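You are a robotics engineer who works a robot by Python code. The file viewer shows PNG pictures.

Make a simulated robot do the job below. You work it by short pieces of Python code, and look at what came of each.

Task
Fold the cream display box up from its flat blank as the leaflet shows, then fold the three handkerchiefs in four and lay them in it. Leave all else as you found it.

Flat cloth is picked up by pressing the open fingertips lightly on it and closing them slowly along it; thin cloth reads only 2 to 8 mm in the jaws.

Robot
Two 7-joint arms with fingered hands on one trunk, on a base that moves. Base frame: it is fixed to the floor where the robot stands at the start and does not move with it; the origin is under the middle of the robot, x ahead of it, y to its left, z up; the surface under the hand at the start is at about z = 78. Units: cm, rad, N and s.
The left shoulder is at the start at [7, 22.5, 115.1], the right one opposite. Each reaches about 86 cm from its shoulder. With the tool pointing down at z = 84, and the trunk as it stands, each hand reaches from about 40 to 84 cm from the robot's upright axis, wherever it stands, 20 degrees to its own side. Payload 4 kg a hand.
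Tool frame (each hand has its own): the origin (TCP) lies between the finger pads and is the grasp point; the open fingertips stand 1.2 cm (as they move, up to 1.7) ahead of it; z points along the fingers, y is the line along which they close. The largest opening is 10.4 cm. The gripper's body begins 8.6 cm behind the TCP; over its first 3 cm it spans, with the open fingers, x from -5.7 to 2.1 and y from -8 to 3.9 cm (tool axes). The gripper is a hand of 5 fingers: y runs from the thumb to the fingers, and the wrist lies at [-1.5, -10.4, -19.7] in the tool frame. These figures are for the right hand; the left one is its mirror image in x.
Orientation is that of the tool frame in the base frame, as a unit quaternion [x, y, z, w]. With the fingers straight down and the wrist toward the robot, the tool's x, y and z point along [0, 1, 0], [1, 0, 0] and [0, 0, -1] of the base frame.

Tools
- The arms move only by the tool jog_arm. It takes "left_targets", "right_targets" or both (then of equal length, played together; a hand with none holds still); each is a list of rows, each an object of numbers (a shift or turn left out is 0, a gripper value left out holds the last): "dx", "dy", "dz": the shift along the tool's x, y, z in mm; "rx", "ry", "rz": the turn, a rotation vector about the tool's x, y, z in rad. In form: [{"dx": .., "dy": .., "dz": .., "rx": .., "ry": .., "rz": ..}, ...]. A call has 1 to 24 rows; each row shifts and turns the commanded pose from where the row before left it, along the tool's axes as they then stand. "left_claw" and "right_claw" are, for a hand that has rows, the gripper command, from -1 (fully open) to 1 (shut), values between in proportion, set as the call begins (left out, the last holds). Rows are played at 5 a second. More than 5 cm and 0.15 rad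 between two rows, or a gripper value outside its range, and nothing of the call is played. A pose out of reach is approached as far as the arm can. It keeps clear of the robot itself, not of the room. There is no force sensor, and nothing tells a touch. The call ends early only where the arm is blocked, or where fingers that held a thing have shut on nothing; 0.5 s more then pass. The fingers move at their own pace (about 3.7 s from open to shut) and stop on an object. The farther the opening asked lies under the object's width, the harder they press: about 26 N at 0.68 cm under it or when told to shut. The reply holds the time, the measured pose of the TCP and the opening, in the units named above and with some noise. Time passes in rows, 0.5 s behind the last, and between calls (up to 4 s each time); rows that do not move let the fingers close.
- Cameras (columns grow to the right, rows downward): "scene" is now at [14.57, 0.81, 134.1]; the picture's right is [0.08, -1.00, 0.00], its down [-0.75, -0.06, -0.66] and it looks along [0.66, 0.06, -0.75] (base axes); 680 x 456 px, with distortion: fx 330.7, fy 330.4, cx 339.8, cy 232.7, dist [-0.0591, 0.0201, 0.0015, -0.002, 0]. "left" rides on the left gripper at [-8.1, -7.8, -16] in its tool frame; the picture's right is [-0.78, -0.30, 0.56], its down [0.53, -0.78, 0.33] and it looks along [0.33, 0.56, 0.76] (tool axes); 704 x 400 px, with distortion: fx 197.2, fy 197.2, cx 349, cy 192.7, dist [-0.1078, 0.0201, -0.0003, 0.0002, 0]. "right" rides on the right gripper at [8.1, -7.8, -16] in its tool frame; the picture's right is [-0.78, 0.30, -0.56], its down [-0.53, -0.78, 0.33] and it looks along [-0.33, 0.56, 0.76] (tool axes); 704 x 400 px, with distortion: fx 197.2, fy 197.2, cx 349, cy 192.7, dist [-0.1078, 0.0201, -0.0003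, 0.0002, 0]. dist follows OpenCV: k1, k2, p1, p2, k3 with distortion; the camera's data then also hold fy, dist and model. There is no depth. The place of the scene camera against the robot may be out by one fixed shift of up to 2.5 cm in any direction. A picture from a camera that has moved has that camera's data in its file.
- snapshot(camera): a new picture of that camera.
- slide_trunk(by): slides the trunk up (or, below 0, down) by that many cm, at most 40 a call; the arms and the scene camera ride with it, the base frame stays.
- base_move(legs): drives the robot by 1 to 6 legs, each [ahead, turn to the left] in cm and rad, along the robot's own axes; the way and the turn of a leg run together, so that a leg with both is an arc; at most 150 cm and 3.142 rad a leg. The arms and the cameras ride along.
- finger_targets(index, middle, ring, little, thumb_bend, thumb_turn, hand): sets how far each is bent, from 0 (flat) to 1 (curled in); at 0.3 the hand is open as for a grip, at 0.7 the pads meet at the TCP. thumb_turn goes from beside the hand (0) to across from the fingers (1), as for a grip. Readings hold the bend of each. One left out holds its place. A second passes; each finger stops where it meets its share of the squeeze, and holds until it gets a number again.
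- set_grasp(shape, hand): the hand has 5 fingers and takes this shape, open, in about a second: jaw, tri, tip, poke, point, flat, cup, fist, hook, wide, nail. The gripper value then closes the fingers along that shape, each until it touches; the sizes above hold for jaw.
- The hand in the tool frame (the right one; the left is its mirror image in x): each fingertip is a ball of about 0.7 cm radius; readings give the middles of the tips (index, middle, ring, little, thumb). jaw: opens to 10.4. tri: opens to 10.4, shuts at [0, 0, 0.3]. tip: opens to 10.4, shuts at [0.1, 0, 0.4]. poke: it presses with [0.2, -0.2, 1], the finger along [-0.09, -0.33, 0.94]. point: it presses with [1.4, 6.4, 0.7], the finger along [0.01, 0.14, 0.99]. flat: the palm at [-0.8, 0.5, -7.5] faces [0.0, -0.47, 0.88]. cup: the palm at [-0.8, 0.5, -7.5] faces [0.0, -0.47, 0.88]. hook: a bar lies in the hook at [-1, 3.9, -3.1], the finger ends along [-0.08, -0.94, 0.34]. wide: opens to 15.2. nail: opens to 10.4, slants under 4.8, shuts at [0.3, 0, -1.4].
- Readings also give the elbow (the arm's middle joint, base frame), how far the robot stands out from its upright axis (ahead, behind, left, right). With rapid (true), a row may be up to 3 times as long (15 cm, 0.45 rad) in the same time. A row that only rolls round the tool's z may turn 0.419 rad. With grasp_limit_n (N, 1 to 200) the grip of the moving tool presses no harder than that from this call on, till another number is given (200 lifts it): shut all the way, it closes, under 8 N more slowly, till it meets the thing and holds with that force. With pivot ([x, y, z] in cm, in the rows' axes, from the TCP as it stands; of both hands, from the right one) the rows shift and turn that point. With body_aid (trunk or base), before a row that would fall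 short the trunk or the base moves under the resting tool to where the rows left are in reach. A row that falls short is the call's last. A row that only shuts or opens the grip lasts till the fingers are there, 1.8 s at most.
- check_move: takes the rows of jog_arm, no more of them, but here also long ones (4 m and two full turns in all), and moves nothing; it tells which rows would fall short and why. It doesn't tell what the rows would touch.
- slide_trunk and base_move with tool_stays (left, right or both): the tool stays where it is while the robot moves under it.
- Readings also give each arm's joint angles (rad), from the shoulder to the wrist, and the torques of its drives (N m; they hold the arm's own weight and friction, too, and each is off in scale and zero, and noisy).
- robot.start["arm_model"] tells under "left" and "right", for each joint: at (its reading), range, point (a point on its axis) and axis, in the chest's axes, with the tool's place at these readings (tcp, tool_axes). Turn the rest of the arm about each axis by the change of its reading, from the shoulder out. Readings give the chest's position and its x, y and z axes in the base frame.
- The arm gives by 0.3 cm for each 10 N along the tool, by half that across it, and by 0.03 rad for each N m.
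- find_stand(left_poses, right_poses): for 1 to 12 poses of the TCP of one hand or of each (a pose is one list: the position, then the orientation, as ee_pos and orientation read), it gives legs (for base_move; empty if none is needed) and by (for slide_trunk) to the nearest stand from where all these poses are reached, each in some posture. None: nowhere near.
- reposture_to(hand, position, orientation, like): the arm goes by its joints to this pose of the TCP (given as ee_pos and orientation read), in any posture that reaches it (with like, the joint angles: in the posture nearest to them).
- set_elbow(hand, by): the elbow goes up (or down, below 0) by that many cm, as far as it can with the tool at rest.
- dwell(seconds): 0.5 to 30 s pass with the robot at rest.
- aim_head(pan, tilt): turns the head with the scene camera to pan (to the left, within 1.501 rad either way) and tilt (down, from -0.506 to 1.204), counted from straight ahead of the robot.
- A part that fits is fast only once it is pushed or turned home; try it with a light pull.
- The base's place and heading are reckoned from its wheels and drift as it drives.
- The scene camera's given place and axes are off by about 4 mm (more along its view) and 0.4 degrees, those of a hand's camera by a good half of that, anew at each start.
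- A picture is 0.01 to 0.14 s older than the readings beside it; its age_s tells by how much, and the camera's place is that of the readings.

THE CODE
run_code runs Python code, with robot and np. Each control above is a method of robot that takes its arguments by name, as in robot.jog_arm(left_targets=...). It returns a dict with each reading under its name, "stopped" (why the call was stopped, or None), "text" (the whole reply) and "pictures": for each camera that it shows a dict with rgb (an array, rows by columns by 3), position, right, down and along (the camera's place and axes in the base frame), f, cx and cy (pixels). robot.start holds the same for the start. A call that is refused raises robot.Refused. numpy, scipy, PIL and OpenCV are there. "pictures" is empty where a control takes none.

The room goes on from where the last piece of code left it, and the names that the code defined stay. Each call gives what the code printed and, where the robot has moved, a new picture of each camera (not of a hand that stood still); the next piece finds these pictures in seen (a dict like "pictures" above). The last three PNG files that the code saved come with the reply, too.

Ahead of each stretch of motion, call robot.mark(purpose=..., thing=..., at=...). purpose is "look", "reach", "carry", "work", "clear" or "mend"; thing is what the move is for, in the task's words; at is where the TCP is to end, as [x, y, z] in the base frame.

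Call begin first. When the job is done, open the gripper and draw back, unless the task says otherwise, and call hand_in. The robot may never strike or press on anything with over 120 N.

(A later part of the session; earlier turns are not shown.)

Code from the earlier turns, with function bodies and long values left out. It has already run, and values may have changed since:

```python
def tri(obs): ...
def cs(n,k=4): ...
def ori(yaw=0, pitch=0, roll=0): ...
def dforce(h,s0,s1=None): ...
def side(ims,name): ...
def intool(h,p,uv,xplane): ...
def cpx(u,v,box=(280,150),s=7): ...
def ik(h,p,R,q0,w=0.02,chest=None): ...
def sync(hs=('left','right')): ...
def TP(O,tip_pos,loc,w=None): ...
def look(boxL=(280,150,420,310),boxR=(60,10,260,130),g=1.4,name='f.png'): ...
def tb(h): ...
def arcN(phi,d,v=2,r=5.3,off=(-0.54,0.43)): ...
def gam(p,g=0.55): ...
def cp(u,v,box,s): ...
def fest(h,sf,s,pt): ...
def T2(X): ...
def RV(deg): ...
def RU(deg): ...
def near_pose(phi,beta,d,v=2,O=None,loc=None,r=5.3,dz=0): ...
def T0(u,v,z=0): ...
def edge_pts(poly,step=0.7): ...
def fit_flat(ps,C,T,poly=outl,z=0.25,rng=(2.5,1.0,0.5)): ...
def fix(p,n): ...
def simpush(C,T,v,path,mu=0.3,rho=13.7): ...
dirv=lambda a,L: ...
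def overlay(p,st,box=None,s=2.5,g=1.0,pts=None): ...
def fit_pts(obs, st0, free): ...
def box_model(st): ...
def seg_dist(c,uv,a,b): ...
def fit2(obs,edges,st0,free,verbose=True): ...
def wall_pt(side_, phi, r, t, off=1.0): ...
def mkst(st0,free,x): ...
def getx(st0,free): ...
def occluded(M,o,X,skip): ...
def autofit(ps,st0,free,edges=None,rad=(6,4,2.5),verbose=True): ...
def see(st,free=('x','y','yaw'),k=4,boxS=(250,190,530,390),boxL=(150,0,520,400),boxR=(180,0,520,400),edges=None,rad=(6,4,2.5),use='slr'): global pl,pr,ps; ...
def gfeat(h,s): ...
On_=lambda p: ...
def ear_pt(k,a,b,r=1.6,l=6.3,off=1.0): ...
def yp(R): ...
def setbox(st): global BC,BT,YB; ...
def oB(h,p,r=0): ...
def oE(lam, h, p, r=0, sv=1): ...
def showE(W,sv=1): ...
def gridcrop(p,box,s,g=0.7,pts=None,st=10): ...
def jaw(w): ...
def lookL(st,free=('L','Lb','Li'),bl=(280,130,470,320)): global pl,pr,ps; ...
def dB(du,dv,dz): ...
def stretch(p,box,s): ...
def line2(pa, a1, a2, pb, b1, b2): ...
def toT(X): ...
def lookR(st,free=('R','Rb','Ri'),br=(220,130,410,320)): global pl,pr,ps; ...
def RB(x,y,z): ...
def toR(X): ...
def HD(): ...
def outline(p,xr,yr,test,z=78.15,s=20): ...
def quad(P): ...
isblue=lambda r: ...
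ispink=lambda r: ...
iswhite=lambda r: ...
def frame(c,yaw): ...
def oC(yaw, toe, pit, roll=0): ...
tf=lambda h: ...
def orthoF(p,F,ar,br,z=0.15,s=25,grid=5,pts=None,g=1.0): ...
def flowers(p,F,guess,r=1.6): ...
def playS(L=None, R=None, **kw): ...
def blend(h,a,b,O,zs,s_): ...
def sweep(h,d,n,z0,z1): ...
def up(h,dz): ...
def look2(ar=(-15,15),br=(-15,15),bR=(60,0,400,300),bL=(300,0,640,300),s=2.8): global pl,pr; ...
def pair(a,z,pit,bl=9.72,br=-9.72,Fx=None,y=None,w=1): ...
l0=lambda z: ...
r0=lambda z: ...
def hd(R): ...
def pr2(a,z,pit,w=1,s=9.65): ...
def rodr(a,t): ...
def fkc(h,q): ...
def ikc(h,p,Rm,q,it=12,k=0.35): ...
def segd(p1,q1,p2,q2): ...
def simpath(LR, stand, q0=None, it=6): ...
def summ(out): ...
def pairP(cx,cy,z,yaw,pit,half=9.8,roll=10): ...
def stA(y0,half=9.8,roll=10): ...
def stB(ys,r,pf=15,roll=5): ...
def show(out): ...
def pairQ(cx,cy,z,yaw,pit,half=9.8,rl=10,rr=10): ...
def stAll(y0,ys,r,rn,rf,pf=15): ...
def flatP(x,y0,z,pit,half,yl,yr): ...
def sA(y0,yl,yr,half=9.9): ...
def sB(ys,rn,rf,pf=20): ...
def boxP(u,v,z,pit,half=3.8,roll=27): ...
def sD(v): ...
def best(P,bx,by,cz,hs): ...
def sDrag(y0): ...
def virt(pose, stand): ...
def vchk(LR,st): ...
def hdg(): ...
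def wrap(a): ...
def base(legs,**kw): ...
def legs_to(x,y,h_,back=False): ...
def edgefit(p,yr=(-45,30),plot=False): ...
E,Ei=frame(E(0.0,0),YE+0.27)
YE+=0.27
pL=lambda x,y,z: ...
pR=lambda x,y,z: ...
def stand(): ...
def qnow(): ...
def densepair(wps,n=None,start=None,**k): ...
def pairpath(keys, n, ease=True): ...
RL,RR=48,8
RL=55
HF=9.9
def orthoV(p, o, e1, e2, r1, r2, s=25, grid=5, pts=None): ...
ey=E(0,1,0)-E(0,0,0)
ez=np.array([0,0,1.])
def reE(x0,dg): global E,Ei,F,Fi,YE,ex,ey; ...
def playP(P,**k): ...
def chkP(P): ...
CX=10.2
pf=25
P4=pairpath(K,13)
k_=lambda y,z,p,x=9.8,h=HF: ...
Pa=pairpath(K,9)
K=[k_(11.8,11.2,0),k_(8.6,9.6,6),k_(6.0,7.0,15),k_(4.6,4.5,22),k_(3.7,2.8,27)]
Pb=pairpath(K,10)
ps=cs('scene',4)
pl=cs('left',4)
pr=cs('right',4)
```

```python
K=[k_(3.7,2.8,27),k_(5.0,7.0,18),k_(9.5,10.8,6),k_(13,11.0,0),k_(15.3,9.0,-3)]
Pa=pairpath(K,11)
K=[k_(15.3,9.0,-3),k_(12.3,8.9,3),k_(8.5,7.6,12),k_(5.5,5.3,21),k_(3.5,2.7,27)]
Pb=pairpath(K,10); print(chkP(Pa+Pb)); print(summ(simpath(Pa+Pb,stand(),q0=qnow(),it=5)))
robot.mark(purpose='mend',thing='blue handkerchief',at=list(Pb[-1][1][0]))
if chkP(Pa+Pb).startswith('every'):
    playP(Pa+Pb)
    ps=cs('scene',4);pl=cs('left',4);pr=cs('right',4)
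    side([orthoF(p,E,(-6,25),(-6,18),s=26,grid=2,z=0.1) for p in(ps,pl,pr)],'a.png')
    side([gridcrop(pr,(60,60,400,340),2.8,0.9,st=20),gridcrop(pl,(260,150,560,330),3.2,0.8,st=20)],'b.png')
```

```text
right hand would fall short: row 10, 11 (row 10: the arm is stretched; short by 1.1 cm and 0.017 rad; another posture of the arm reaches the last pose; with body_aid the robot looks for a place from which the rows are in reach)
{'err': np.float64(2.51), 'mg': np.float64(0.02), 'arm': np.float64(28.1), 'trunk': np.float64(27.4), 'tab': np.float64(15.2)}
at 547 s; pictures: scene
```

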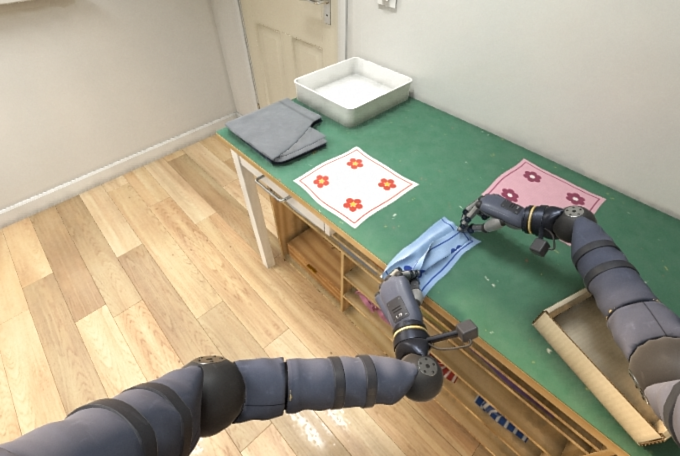

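```python
K=[k_(3.7,2.8,27),k_(5.0,7.0,22),k_(9.5,10.8,17),k_(13,11.0,15),k_(15.3,9.0,15)]
Pa=pairpath(K,11)
K=[k_(15.3,9.0,15),k_(12.3,8.9,16),k_(8.5,7.6,19),k_(5.5,5.3,23),k_(3.5,2.7,27)]
Pb=pairpath(K,10); t_=chkP(Pa+Pb); print(t_); print(summ(simpath(Pa+Pb,stand(),q0=qnow(),it=5)))
robot.mark(purpose='mend',thing='blue handkerchief',at=list(Pb[-1][1][0]))
if t_.startswith('every'):
    playP(Pa+Pb)
    ps=cs('scene',4);pl=cs('left',4);pr=cs('right',4)
    side([orthoF(p,E,(-6,25),(-6,18),s=26,grid=2,z=0.1) for p in(ps,pl,pr)],'a.png')
    side([gridcrop(pr,(60,60,400,340),2.8,0.9,st=20),gridcrop(pl,(260,150,560,330),3.2,0.8,st=20)],'b.png')
```

```text
every row is in reach
{'err': np.float64(0.0), 'mg': np.float64(0.33), 'arm': np.float64(28.1), 'trunk': np.float64(27.4), 'tab': np.float64(15.2)}
left pos [22.4  42.98 80.68] err [-0.13  0.08 -0.02] rot err [-0.004  0.002  0.   ] w 0.0 tri bend [0.71, 0.72, 1.0, 1.0, 0.7, 1.0]
   q [0.585, -0.068, -1.583, 1.243, -0.85, -1.457, 2.609] tq [10.47, -7.56, 4.16, 5.36, -1.07, -0.07, 0.1] elbow [-19.3, 39.2, 93.4]
right pos [41.93 46.12 80.78] err [-0.15  0.03  0.08] rot err [ 0.003 -0.002 -0.002] w 0.0 tri bend [0.7, 0.72, 1.0, 1.0, 0.7, 1.0]
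   q [0.644, 0.559, -0.391, 0.864, 1.808, -0.988, -1.309] tq [18.44, 8.73, 3.42, 4.96, 0.7, 0.37, -0.12] elbow [28.2, 6.6, 99.2]
at 551 s; pictures: scene, a.png, b.png
```

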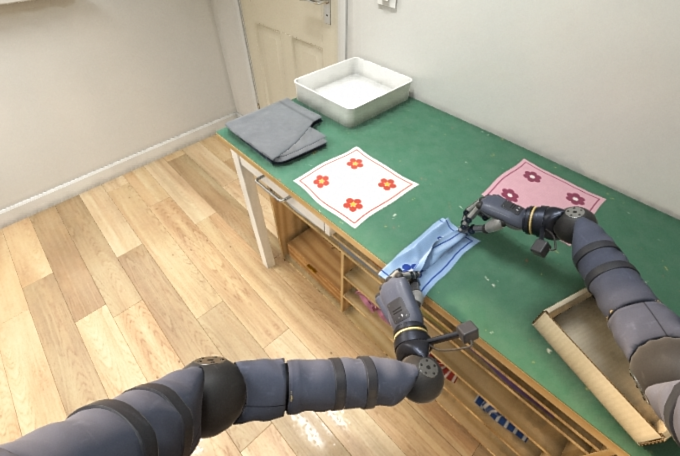

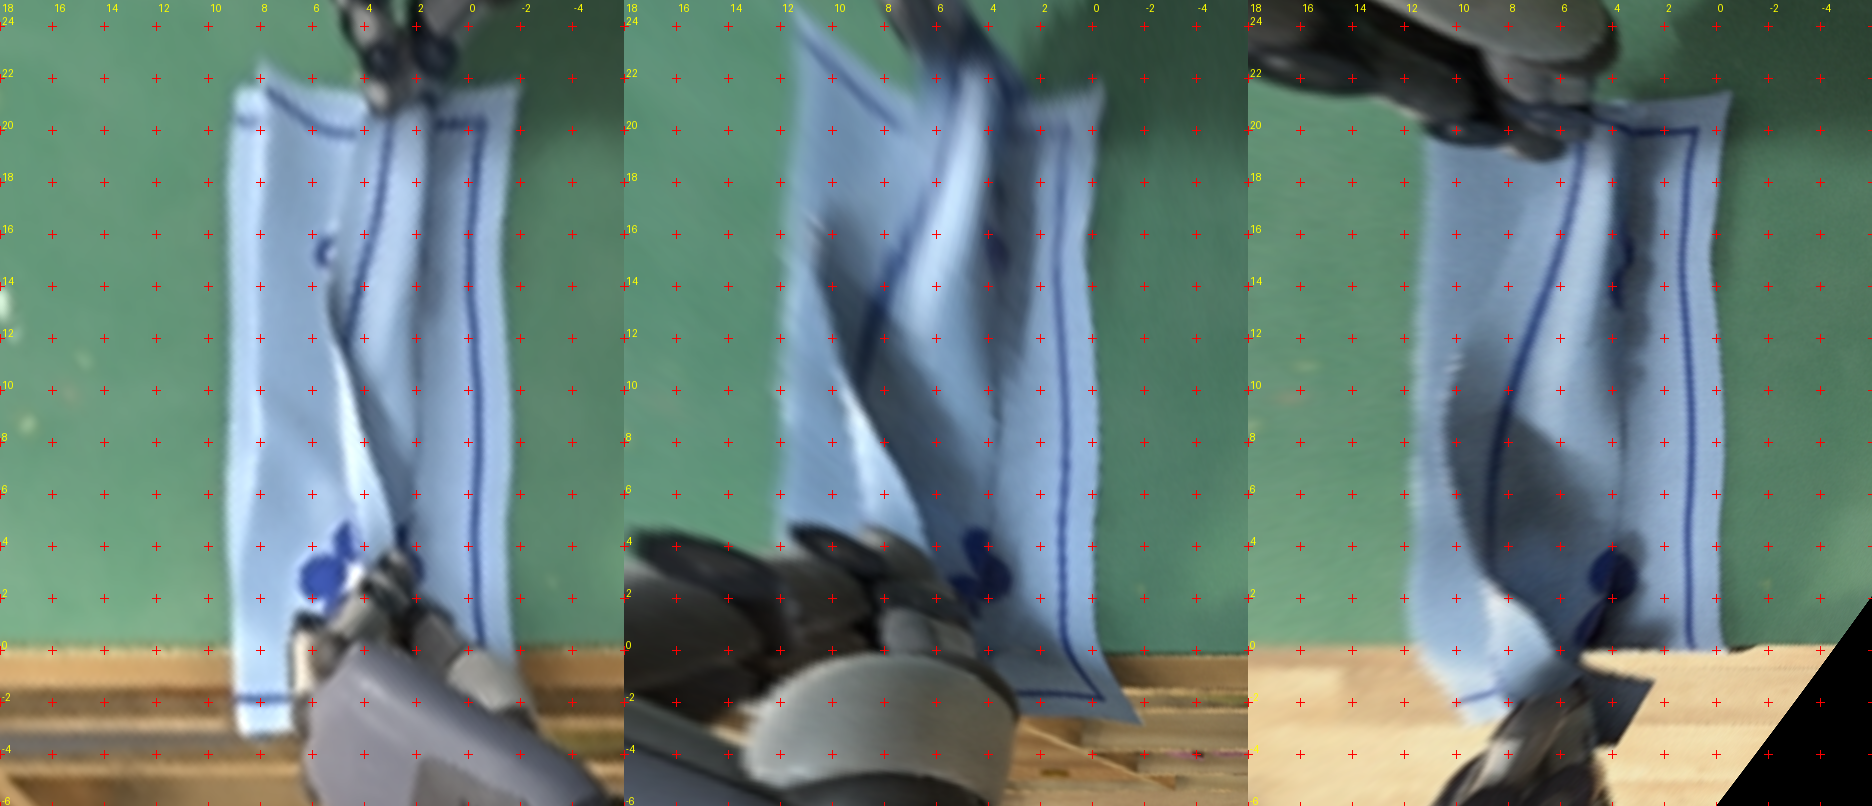

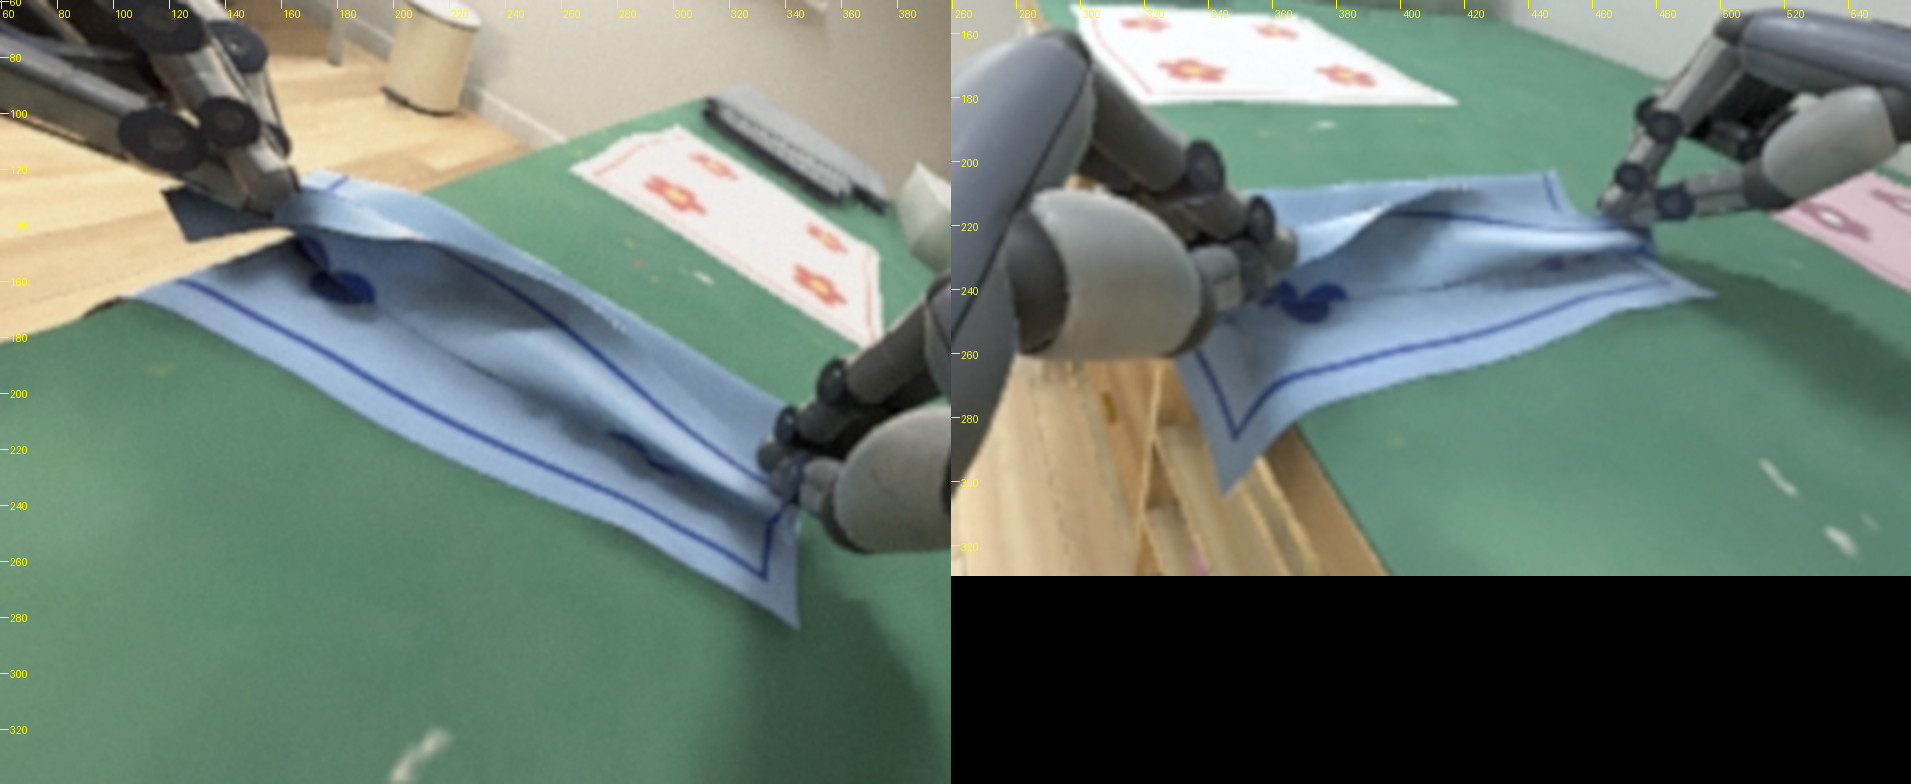

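```python
P5=pairpath([k_(3.5,2.7,27),k_(2.0,2.3,30,h=9.8)],3,ease=False)
robot.mark(purpose='clear',thing='blue handkerchief',at=list(E(17,-5,9)))
playP(P5,quiet=True)
P6=pairpath([k_(2.0,2.3,30,h=9.8),k_(1.3,2.6,30,h=9.8)],4,ease=False)
l,r=P6[-1]
P7=densepair([((E(-1.2,-1.0,3.1),l[1]),(E(19.6,-1.2,3.1),r[1])),((E(-6,-1,6),ori(YE+80,25,-55)),(E(17,-5,9),ori(YE+80,20,8)))],7,start=P6[-1])
print(chkP(P6+P7))
playP(P6+P7,lc=1-3.2/5.2,rc=1-3.2/5.2)
ps=cs('scene',4);pl=cs('left',4);pr=cs('right',4)
side([orthoF(p,E,(-6,25),(-6,18),s=26,grid=2,z=0.1) for p in(ps,pl,pr)],'a.png')
```

```text
every row is in reach
left pos [17.3  37.61 84.01] err [-0.14  0.1   0.01] rot err [-0.     0.004  0.002] w 3.21 tri bend [0.58, 0.58, 0.95, 0.96, 0.57, 1.0]
   q [0.508, 0.124, -1.597, 1.66, -0.906, -1.443, 2.442] tq [8.24, -5.49, 4.05, 6.41, -1.15, -0.08, 0.07] elbow [-25.7, 41.1, 91.9]
right pos [40.6  37.3  87.07] err [-0.18  0.04  0.07] rot err [-0.001  0.003  0.001] w 3.35 tri bend [0.57, 0.58, 0.95, 0.96, 0.56, 1.0]
   q [0.358, 0.934, -0.384, 1.515, 1.658, -0.78, -0.684] tq [14.33, 12.08, 6.58, 3.34, 0.44, 0.71, -0.23] elbow [30.2, -6.6, 102.4]
at 555 s; pictures: scene, right, left, a.png
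```

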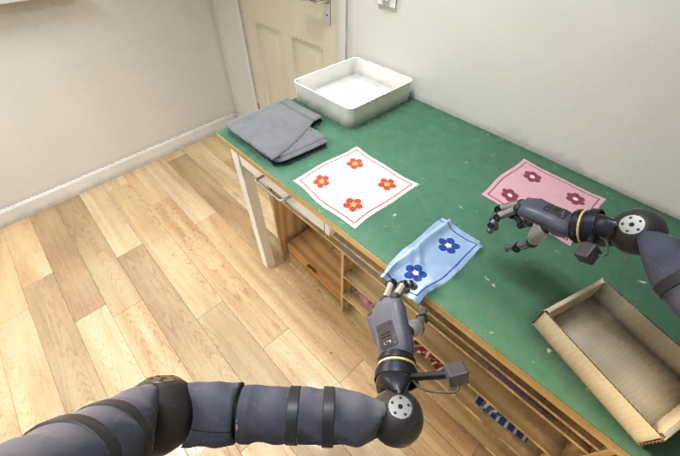

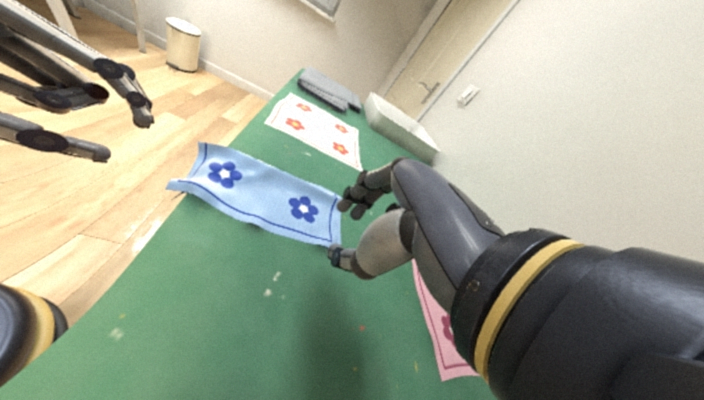

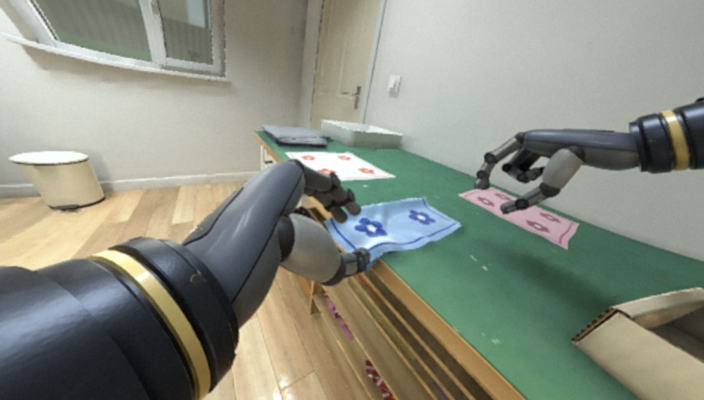

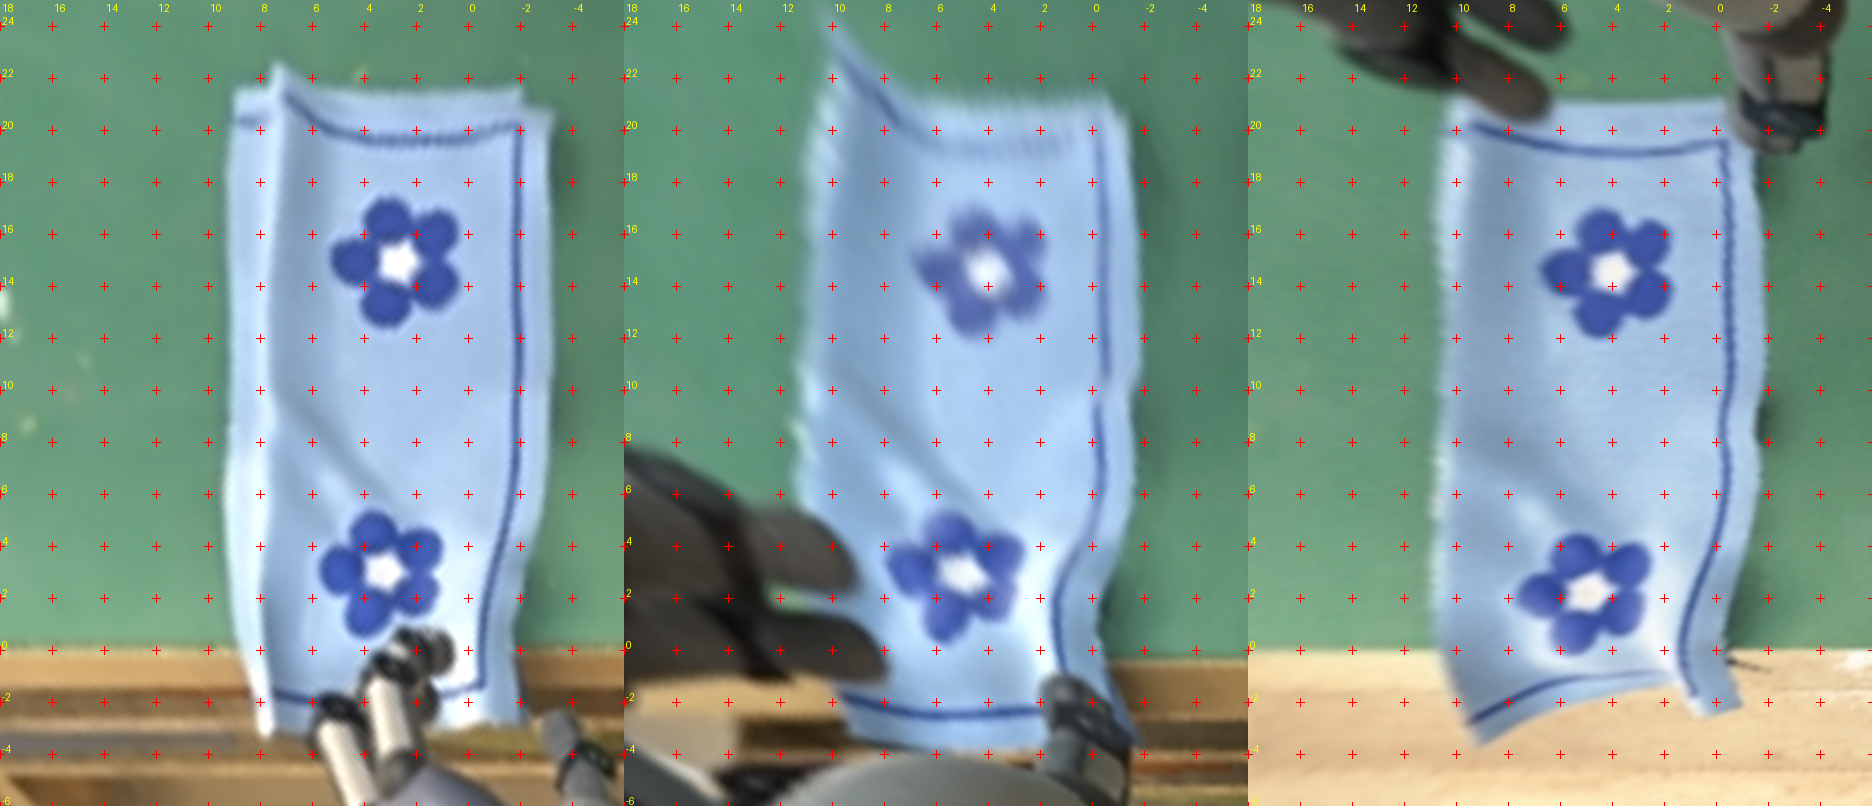

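```python
st=stand()
for hC in(46.3,38,30,22):
    for yl,yr in((-28,28),(-18,38),(-10,46)):
        P=[flatP(-6,5,-1,55,5,yl,yr),flatP(-1,5,-1.5,55,3.3,yl,yr),flatP(-1,5,1,55,3.3,yl,yr),pairQ(3,5,14,(yl+yr)/4,30,3.3,-yl,yr),pairQ(8,5,26,(yl+yr)/2,8,3.3,-yl,yr)]
        s=summ(simpath(P,(st[0],st[1],hC,st[3]),it=15)); print(hC,yl,yr,[float(v) for v in s.values()])
```

```text
46.3 -28 28 [0.0, 0.22, 24.5, 24.9, 10.7]
46.3 -18 38 [0.0, 0.3, 24.0, 25.6, 11.1]
46.3 -10 46 [0.0, 0.31, 23.4, 27.1, 9.6]
38 -28 28 [0.0, 0.14, 24.5, 24.9, 11.7]
38 -18 38 [0.0, 0.36, 24.0, 25.6, 11.7]
38 -10 46 [0.0, 0.45, 23.4, 27.1, 10.4]
30 -28 28 [0.0, 0.31, 24.5, 24.9, 12.5]
30 -18 38 [0.0, 0.46, 24.0, 25.6, 11.6]
30 -10 46 [0.0, 0.51, 23.4, 27.1, 11.2]
22 -28 28 [0.18, 0.38, 24.5, 24.9, 14.1]
22 -18 38 [0.0, 0.55, 24.0, 25.6, 12.7]
22 -10 46 [0.0, 0.46, 23.4, 27.1, 12.2]
at 555 s; pictures: none, as the robot has not moved
```

```python
YLc,YRc=-24,32
OLc=ori(YE+YLc,55,0);ORc=ori(YE+YRc,55,0)
wps=[((E(-8,6,7),ori(YE+35,40,-35)),(E(10,-6,10),ori(YE+66,25,5))),((E(-8.5,10.5,4),ori(YE-5,50,-10)),(E(-3,-5,8),ori(YE+45,40,0))),((E(-7,10.8,0),OLc),(E(-6.8,-1.8,0),ORc))]
P=densepair(wps); out=simpath(P,stand(),q0=qnow(),it=5); print(len(P),summ(out)); t_=chkP(P); print(t_); show(out[::5]+out[-1:])
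robot.mark(purpose='reach',thing='blue handkerchief',at=list(P[-1][1][0]))
if t_.startswith('every'):
    playP(P,lc=1-5.2/5.2,rc=1-5.2/5.2)
    print(tf('left'),tf('right'))
    ps=cs('scene',4);pl=cs('left',4);pr=cs('right',4)
    side([gridcrop(pr,(200,100,420,320),4.2,0.8,st=20),gridcrop(pl,(280,100,500,320),4.2,0.7,st=20)],'b.png')
```

```text
16 {'err': np.float64(0.15), 'mg': np.float64(0.24), 'arm': np.float64(30.3), 'trunk': np.float64(23.5), 'tab': np.float64(13.1)}
every row is in reach
l e0.0 m0.55(j2) [ 0.4  0.1 -1.5  1.7 -1.  -1.3  2.4] el[-50.   8.  13.] | r e0.0 m0.95(j4) [ 0.2  0.8 -0.1  1.6  1.4 -0.9 -0.6] el[ -4. -45.  20.] arm36 tr23 tab20
l e0.1 m0.69(j4) [ 0.1  0.3 -0.9  1.8 -0.9 -0.4  1.7] el[-60.   5.  11.] | r e0.0 m0.38(j4) [ 0.1  1.2 -0.6  2.1 -0.1 -0.5  1.2] el[ -2. -54.  29.] arm32 tr28 tab22
l e0.0 m0.86(j4) [ 0.4  0.5 -1.   1.7  0.4  0.1  0.4] el[-60.  15.  16.] | r e0.0 m0.28(j4) [ 0.4  0.9 -1.5  2.2 -0.9 -1.4  1.7] el[ -1. -46.  23.] arm32 tr29 tab17
l e0.0 m0.84(j2) [ 0.6  0.4 -1.3  1.1  0.1  0.7  0.7] el[-53.  19.  19.] | r e0.0 m0.24(j6) [ 0.4  0.5 -1.7  1.7 -1.1 -1.8  1.9] el[ -6. -36.  16.] arm30 tr24 tab13
l e0.0 m0.84(j2) [ 0.6  0.4 -1.3  1.1  0.1  0.7  0.7] el[-53.  19.  19.] | r e0.0 m0.24(j6) [ 0.4  0.5 -1.7  1.7 -1.1 -1.8  1.9] el[ -6. -36.  16.] arm30 tr24 tab13
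left pos [14.52 49.11 78.  ] err [-0.03  0.12  0.  ] rot err [-0.004 -0.003  0.001] w 5.02 tri bend [0.5, 0.5, 0.95, 0.96, 0.52, 1.0]
   q [0.316, 0.199, -0.538, 1.119, -0.958, 0.876, 1.203] tq [10.9, -0.86, 3.07, 7.31, 0.95, 0.41, 0.13] elbow [-30.9, 39.6, 90.4]
right pos [16.71 36.61 78.04] err [-0.07  0.02  0.04] rot err [ 0.    -0.001 -0.   ] w 5.08 tri bend [0.5, 0.5, 0.95, 0.96, 0.51, 1.0]
   q [-0.304, 0.209, -0.665, 1.724, -1.796, -0.963, 1.857] tq [4.22, 0.44, -0.76, 6.09, -1.17, -0.13, -0.16] elbow [3.8, -8.9, 89.2]
[[ -5.42   9.22   2.4 ]
 [ -4.56  10.83   2.38]
 [-10.58  15.2    2.55]
 [-10.71  16.48   2.83]
 [ -8.59  11.61  -2.91]] [[-5.51  0.18  2.49]
 [-4.48 -1.35  2.49]
 [-9.64 -6.47  2.62]
 [-9.6  -7.8   2.86]
 [-8.27 -2.64 -2.8 ]]
at 562 s; pictures: scene, right, left, b.png
```

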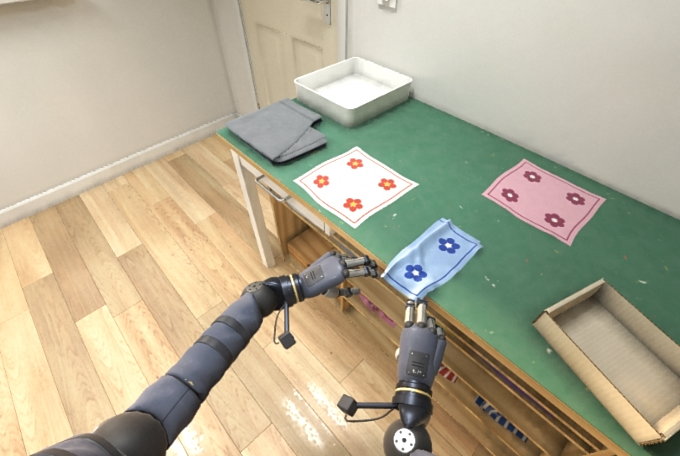

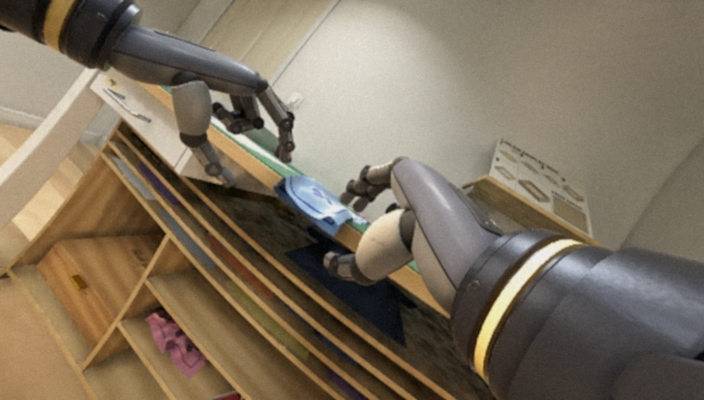

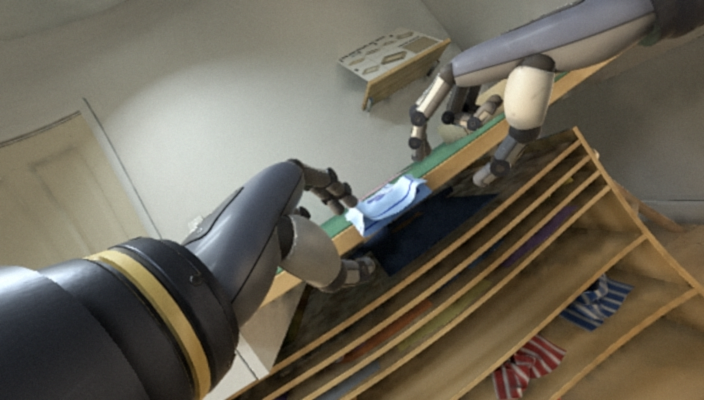

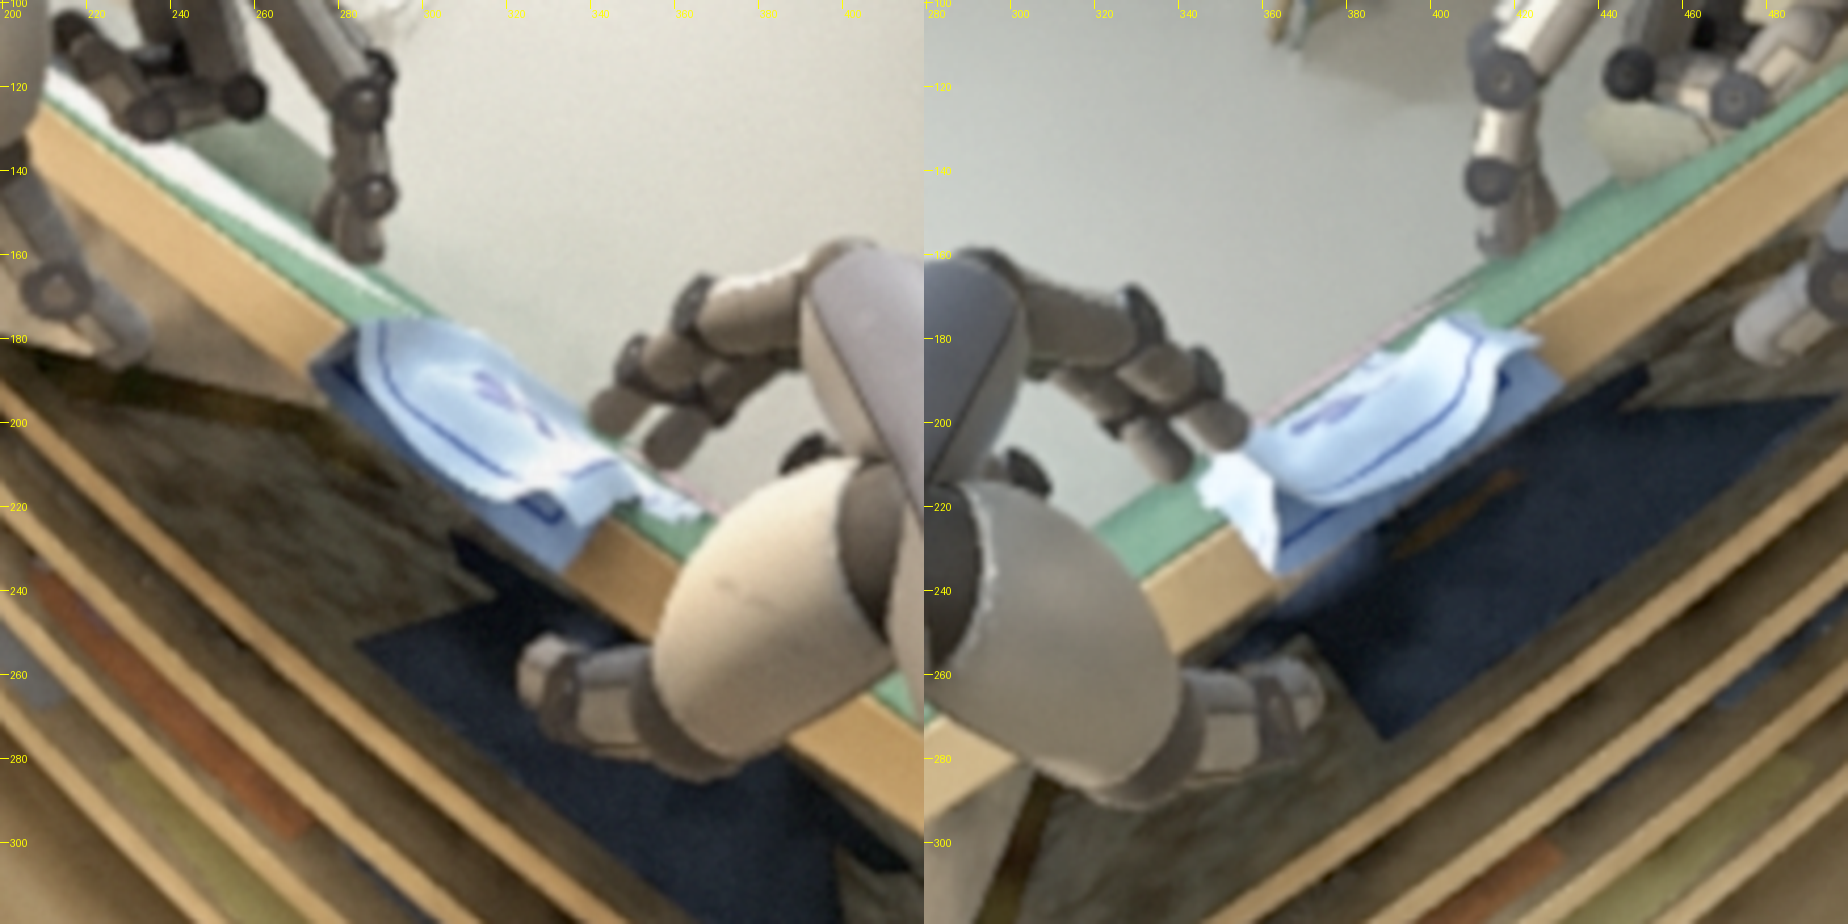

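```python
for nm,a,b in[('B open corner',(334,235),(430.5,190.5)),('T open corner',(336.5,225),(425.5,181)),('B border corner',(332,223),(418,190)),('B closed end low',(274,192),(363,235)),('T closed end top',(285,177),(361,214)),('T lowest',(313,217),(378,220))]:
    X,r=tri([(pr,np.array(a)),(pl,np.array(b))]); print(nm,Ei(X).round(1),r)
print(Ei(pl['position']),Ei(pr['position']))
side([orthoV(p,E(-2.2,0,0),-ey,ez,(-14,4),(-6,4),s=50,grid=2) for p in(pr,pl)],'a.png')
```

```text
B open corner [-1.7 -0.4 -2.3] [array([ 0.1, -0.1]), array([0.1, 0.1])]
T open corner [-2.6 -0.1 -0.9] [array([ 0.5, -0.6]), array([0.5, 0.6])]
B border corner [-1.2  0.8 -1.3] [array([-0.1,  0.2]), array([-0.1, -0.2])]
B closed end low [-1.6 10.  -2.3] [array([ 1.3, -1.7]), array([1.4, 1.9])]
T closed end top [-3.3  8.9  0.4] [array([ 0.6, -0.8]), array([0.7, 0.9])]
T lowest [ 7.9  6.2 -3.6] [array([ 1.2, -1.7]), array([1.3, 1.7])]
[-26.07026218  10.51277489   2.81101651] [-26.26977834  -4.43638473   2.72259461]
at 562 s; pictures: a.png
```

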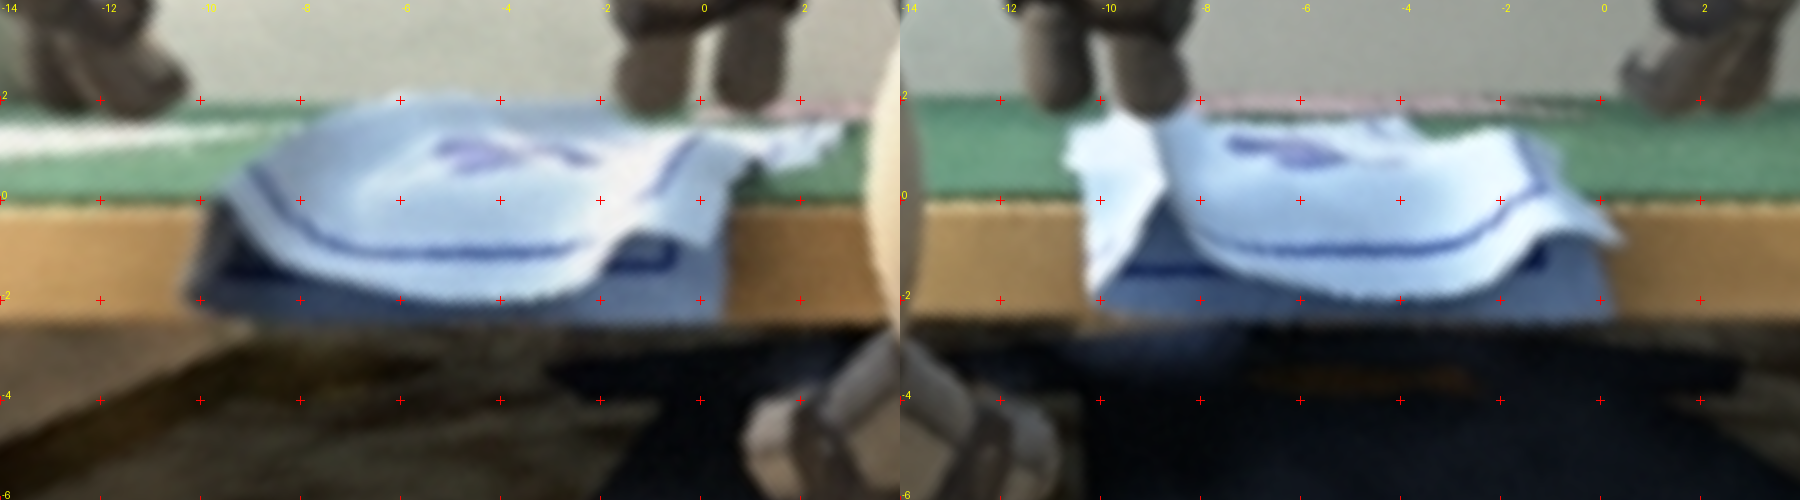

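```python
thw=lambda w:np.array([0,-(w/2+0.72),0.25])
def scoop(OL,OR,yl,yr,pts,w):
    out=[]
    for x,z in pts:
        out.append(tuple(TP(O,E(x,y+(x+1)*np.tan(np.radians(hd(O)-YE))*(x<-2.5),z),thw(w)) for O,y in((OL,yl),(OR,yr))))
    return out
def hd(O):
    v=O.apply([0,0.574,0.819]); return np.degrees(np.arctan2(v[1],v[0]))
W=6.4
P=scoop(OLc,ORc,8.2,1.7,[(-7.5,-3.2),(-6,-3.6),(-4.2,-3.8),(-2.4,-3.8),(-1.2,-3.7),(-1.05,-3.1),(-1.6,-2.3),(-2.0,-1.5),(-2.05,-0.9)],W)
fin=(E(-1.3,8.15,0.85),OLc),(E(-1.3,1.7,0.85),ORc)
P2=[tuple((P[-1][k][0]+(fin[k][0]-P[-1][k][0])*min(1,(i+1)/11),fin[k][1]) for k in(0,1)) for i in range(13)]
t_=chkP(P+P2);print(t_)
robot.mark(purpose='reach',thing='blue handkerchief',at=list(fin[1][0]))
if t_.startswith('every'):
    playP(P,lc=1-W/5.2 if W<10.4 else -1,rc=1-W/5.2,quiet=True)
    print(tf('left'),tf('right'))
    pl=cs('left',3);pr=cs('right',3)
    side([gridcrop(pr,(200,100,420,320),4.2,0.8,st=20),gridcrop(pl,(280,100,500,320),4.2,0.7,st=20)],'b.png')
```

```text
every row is in reach
[[ 1.79  5.94  5.53]
 [ 2.56  7.5   5.47]
 [-3.74 11.97  5.01]
 [-3.87 13.25  5.29]
 [-1.98  8.52 -0.96]] [[ 1.46  4.73  5.42]
 [ 2.38  3.32  5.49]
 [-3.06 -1.97  5.05]
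 [-3.03 -3.3   5.29]
 [-1.99  1.68 -0.96]]
at 564 s; pictures: scene, right, left, b.png
```

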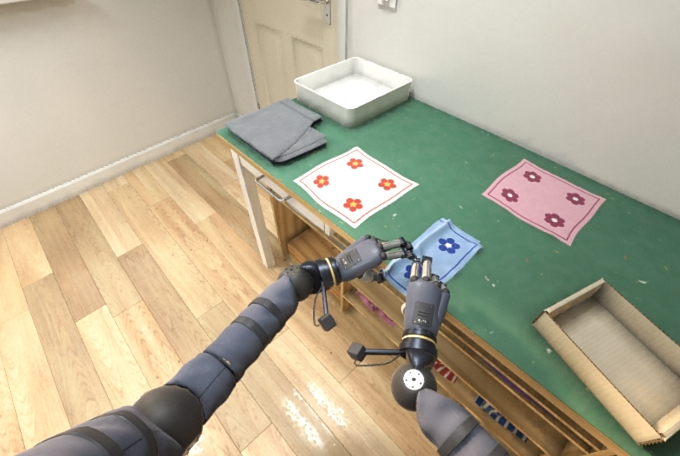

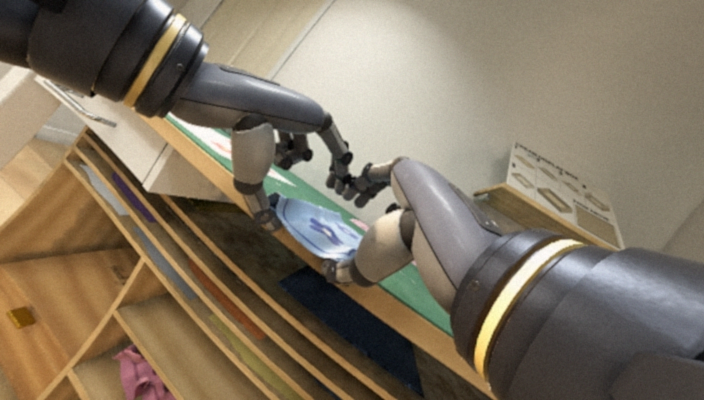

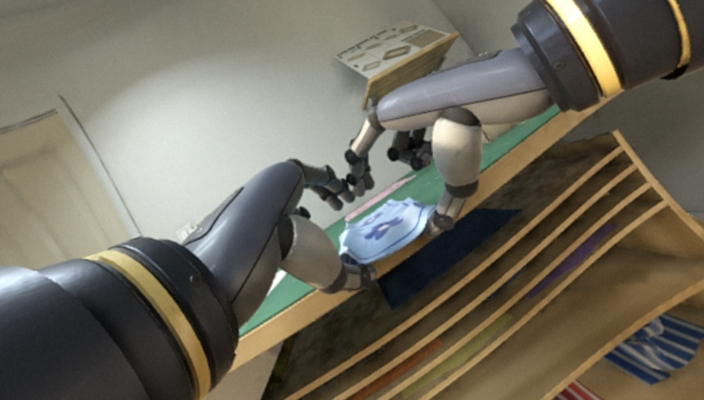

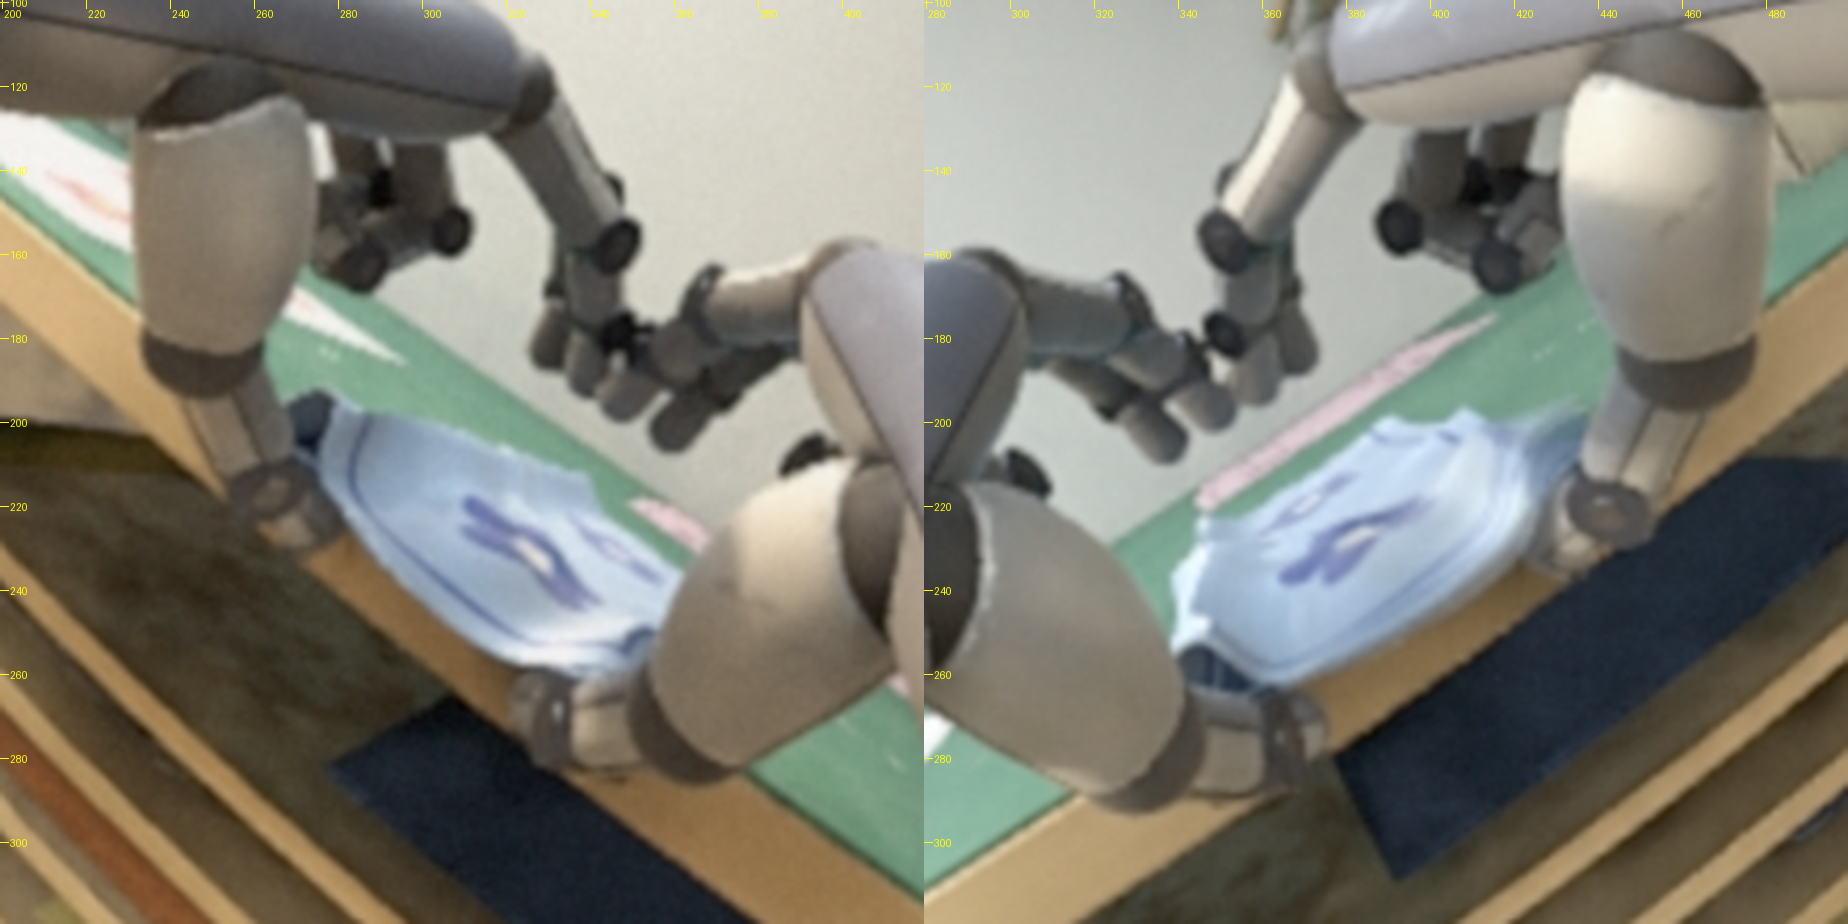

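```python
playP(P2,lc=1,rc=1)
print(tf('left'),tf('right'))
pl=cs('left',3);pr=cs('right',3);ps=cs('scene',3)
side([gridcrop(pr,(220,140,400,320),5,0.8,st=20),gridcrop(pl,(300,140,480,320),5,0.7,st=20)],'b.png')
gridcrop(ps,(340,200,500,330),6,0.9,st=20).save('a.png')
```

```text
left pos [20.56 47.34 79.11] err [-0.04  0.05  0.26] rot err [-0.003 -0.008  0.   ] w 0.0 tri bend [0.69, 0.7, 0.97, 0.98, 0.7, 1.0]
   q [0.398, 0.07, -0.562, 1.009, -1.004, 0.826, 1.196] tq [9.92, -0.64, 2.37, 4.88, 0.07, 0.18, 0.04] elbow [-25.9, 39.3, 91.0]
right pos [21.57 40.98 78.95] err [-0.07  0.05  0.1 ] rot err [ 0.002 -0.003  0.002] w 0.0 tri bend [0.7, 0.71, 0.96, 0.97, 0.7, 1.0]
   q [-0.141, 0.23, -0.646, 1.665, -1.644, -0.916, 1.799] tq [5.4, 0.65, 0.52, 5.37, -0.83, -0.21, -0.18] elbow [7.3, -5.1, 88.4]
[[-1.26  7.19  1.13]
 [-0.46  8.73  1.19]
 [-5.07 12.62  3.85]
 [-5.12 13.9   4.07]
 [-1.65  8.26  0.11]] [[-1.65  2.79  0.8 ]
 [-0.42  1.41  0.89]
 [-4.25 -3.03  3.65]
 [-4.17 -4.23  3.88]
 [-1.54  1.71 -0.1 ]]
at 568 s; pictures: scene, right, left, b.png, a.png
```

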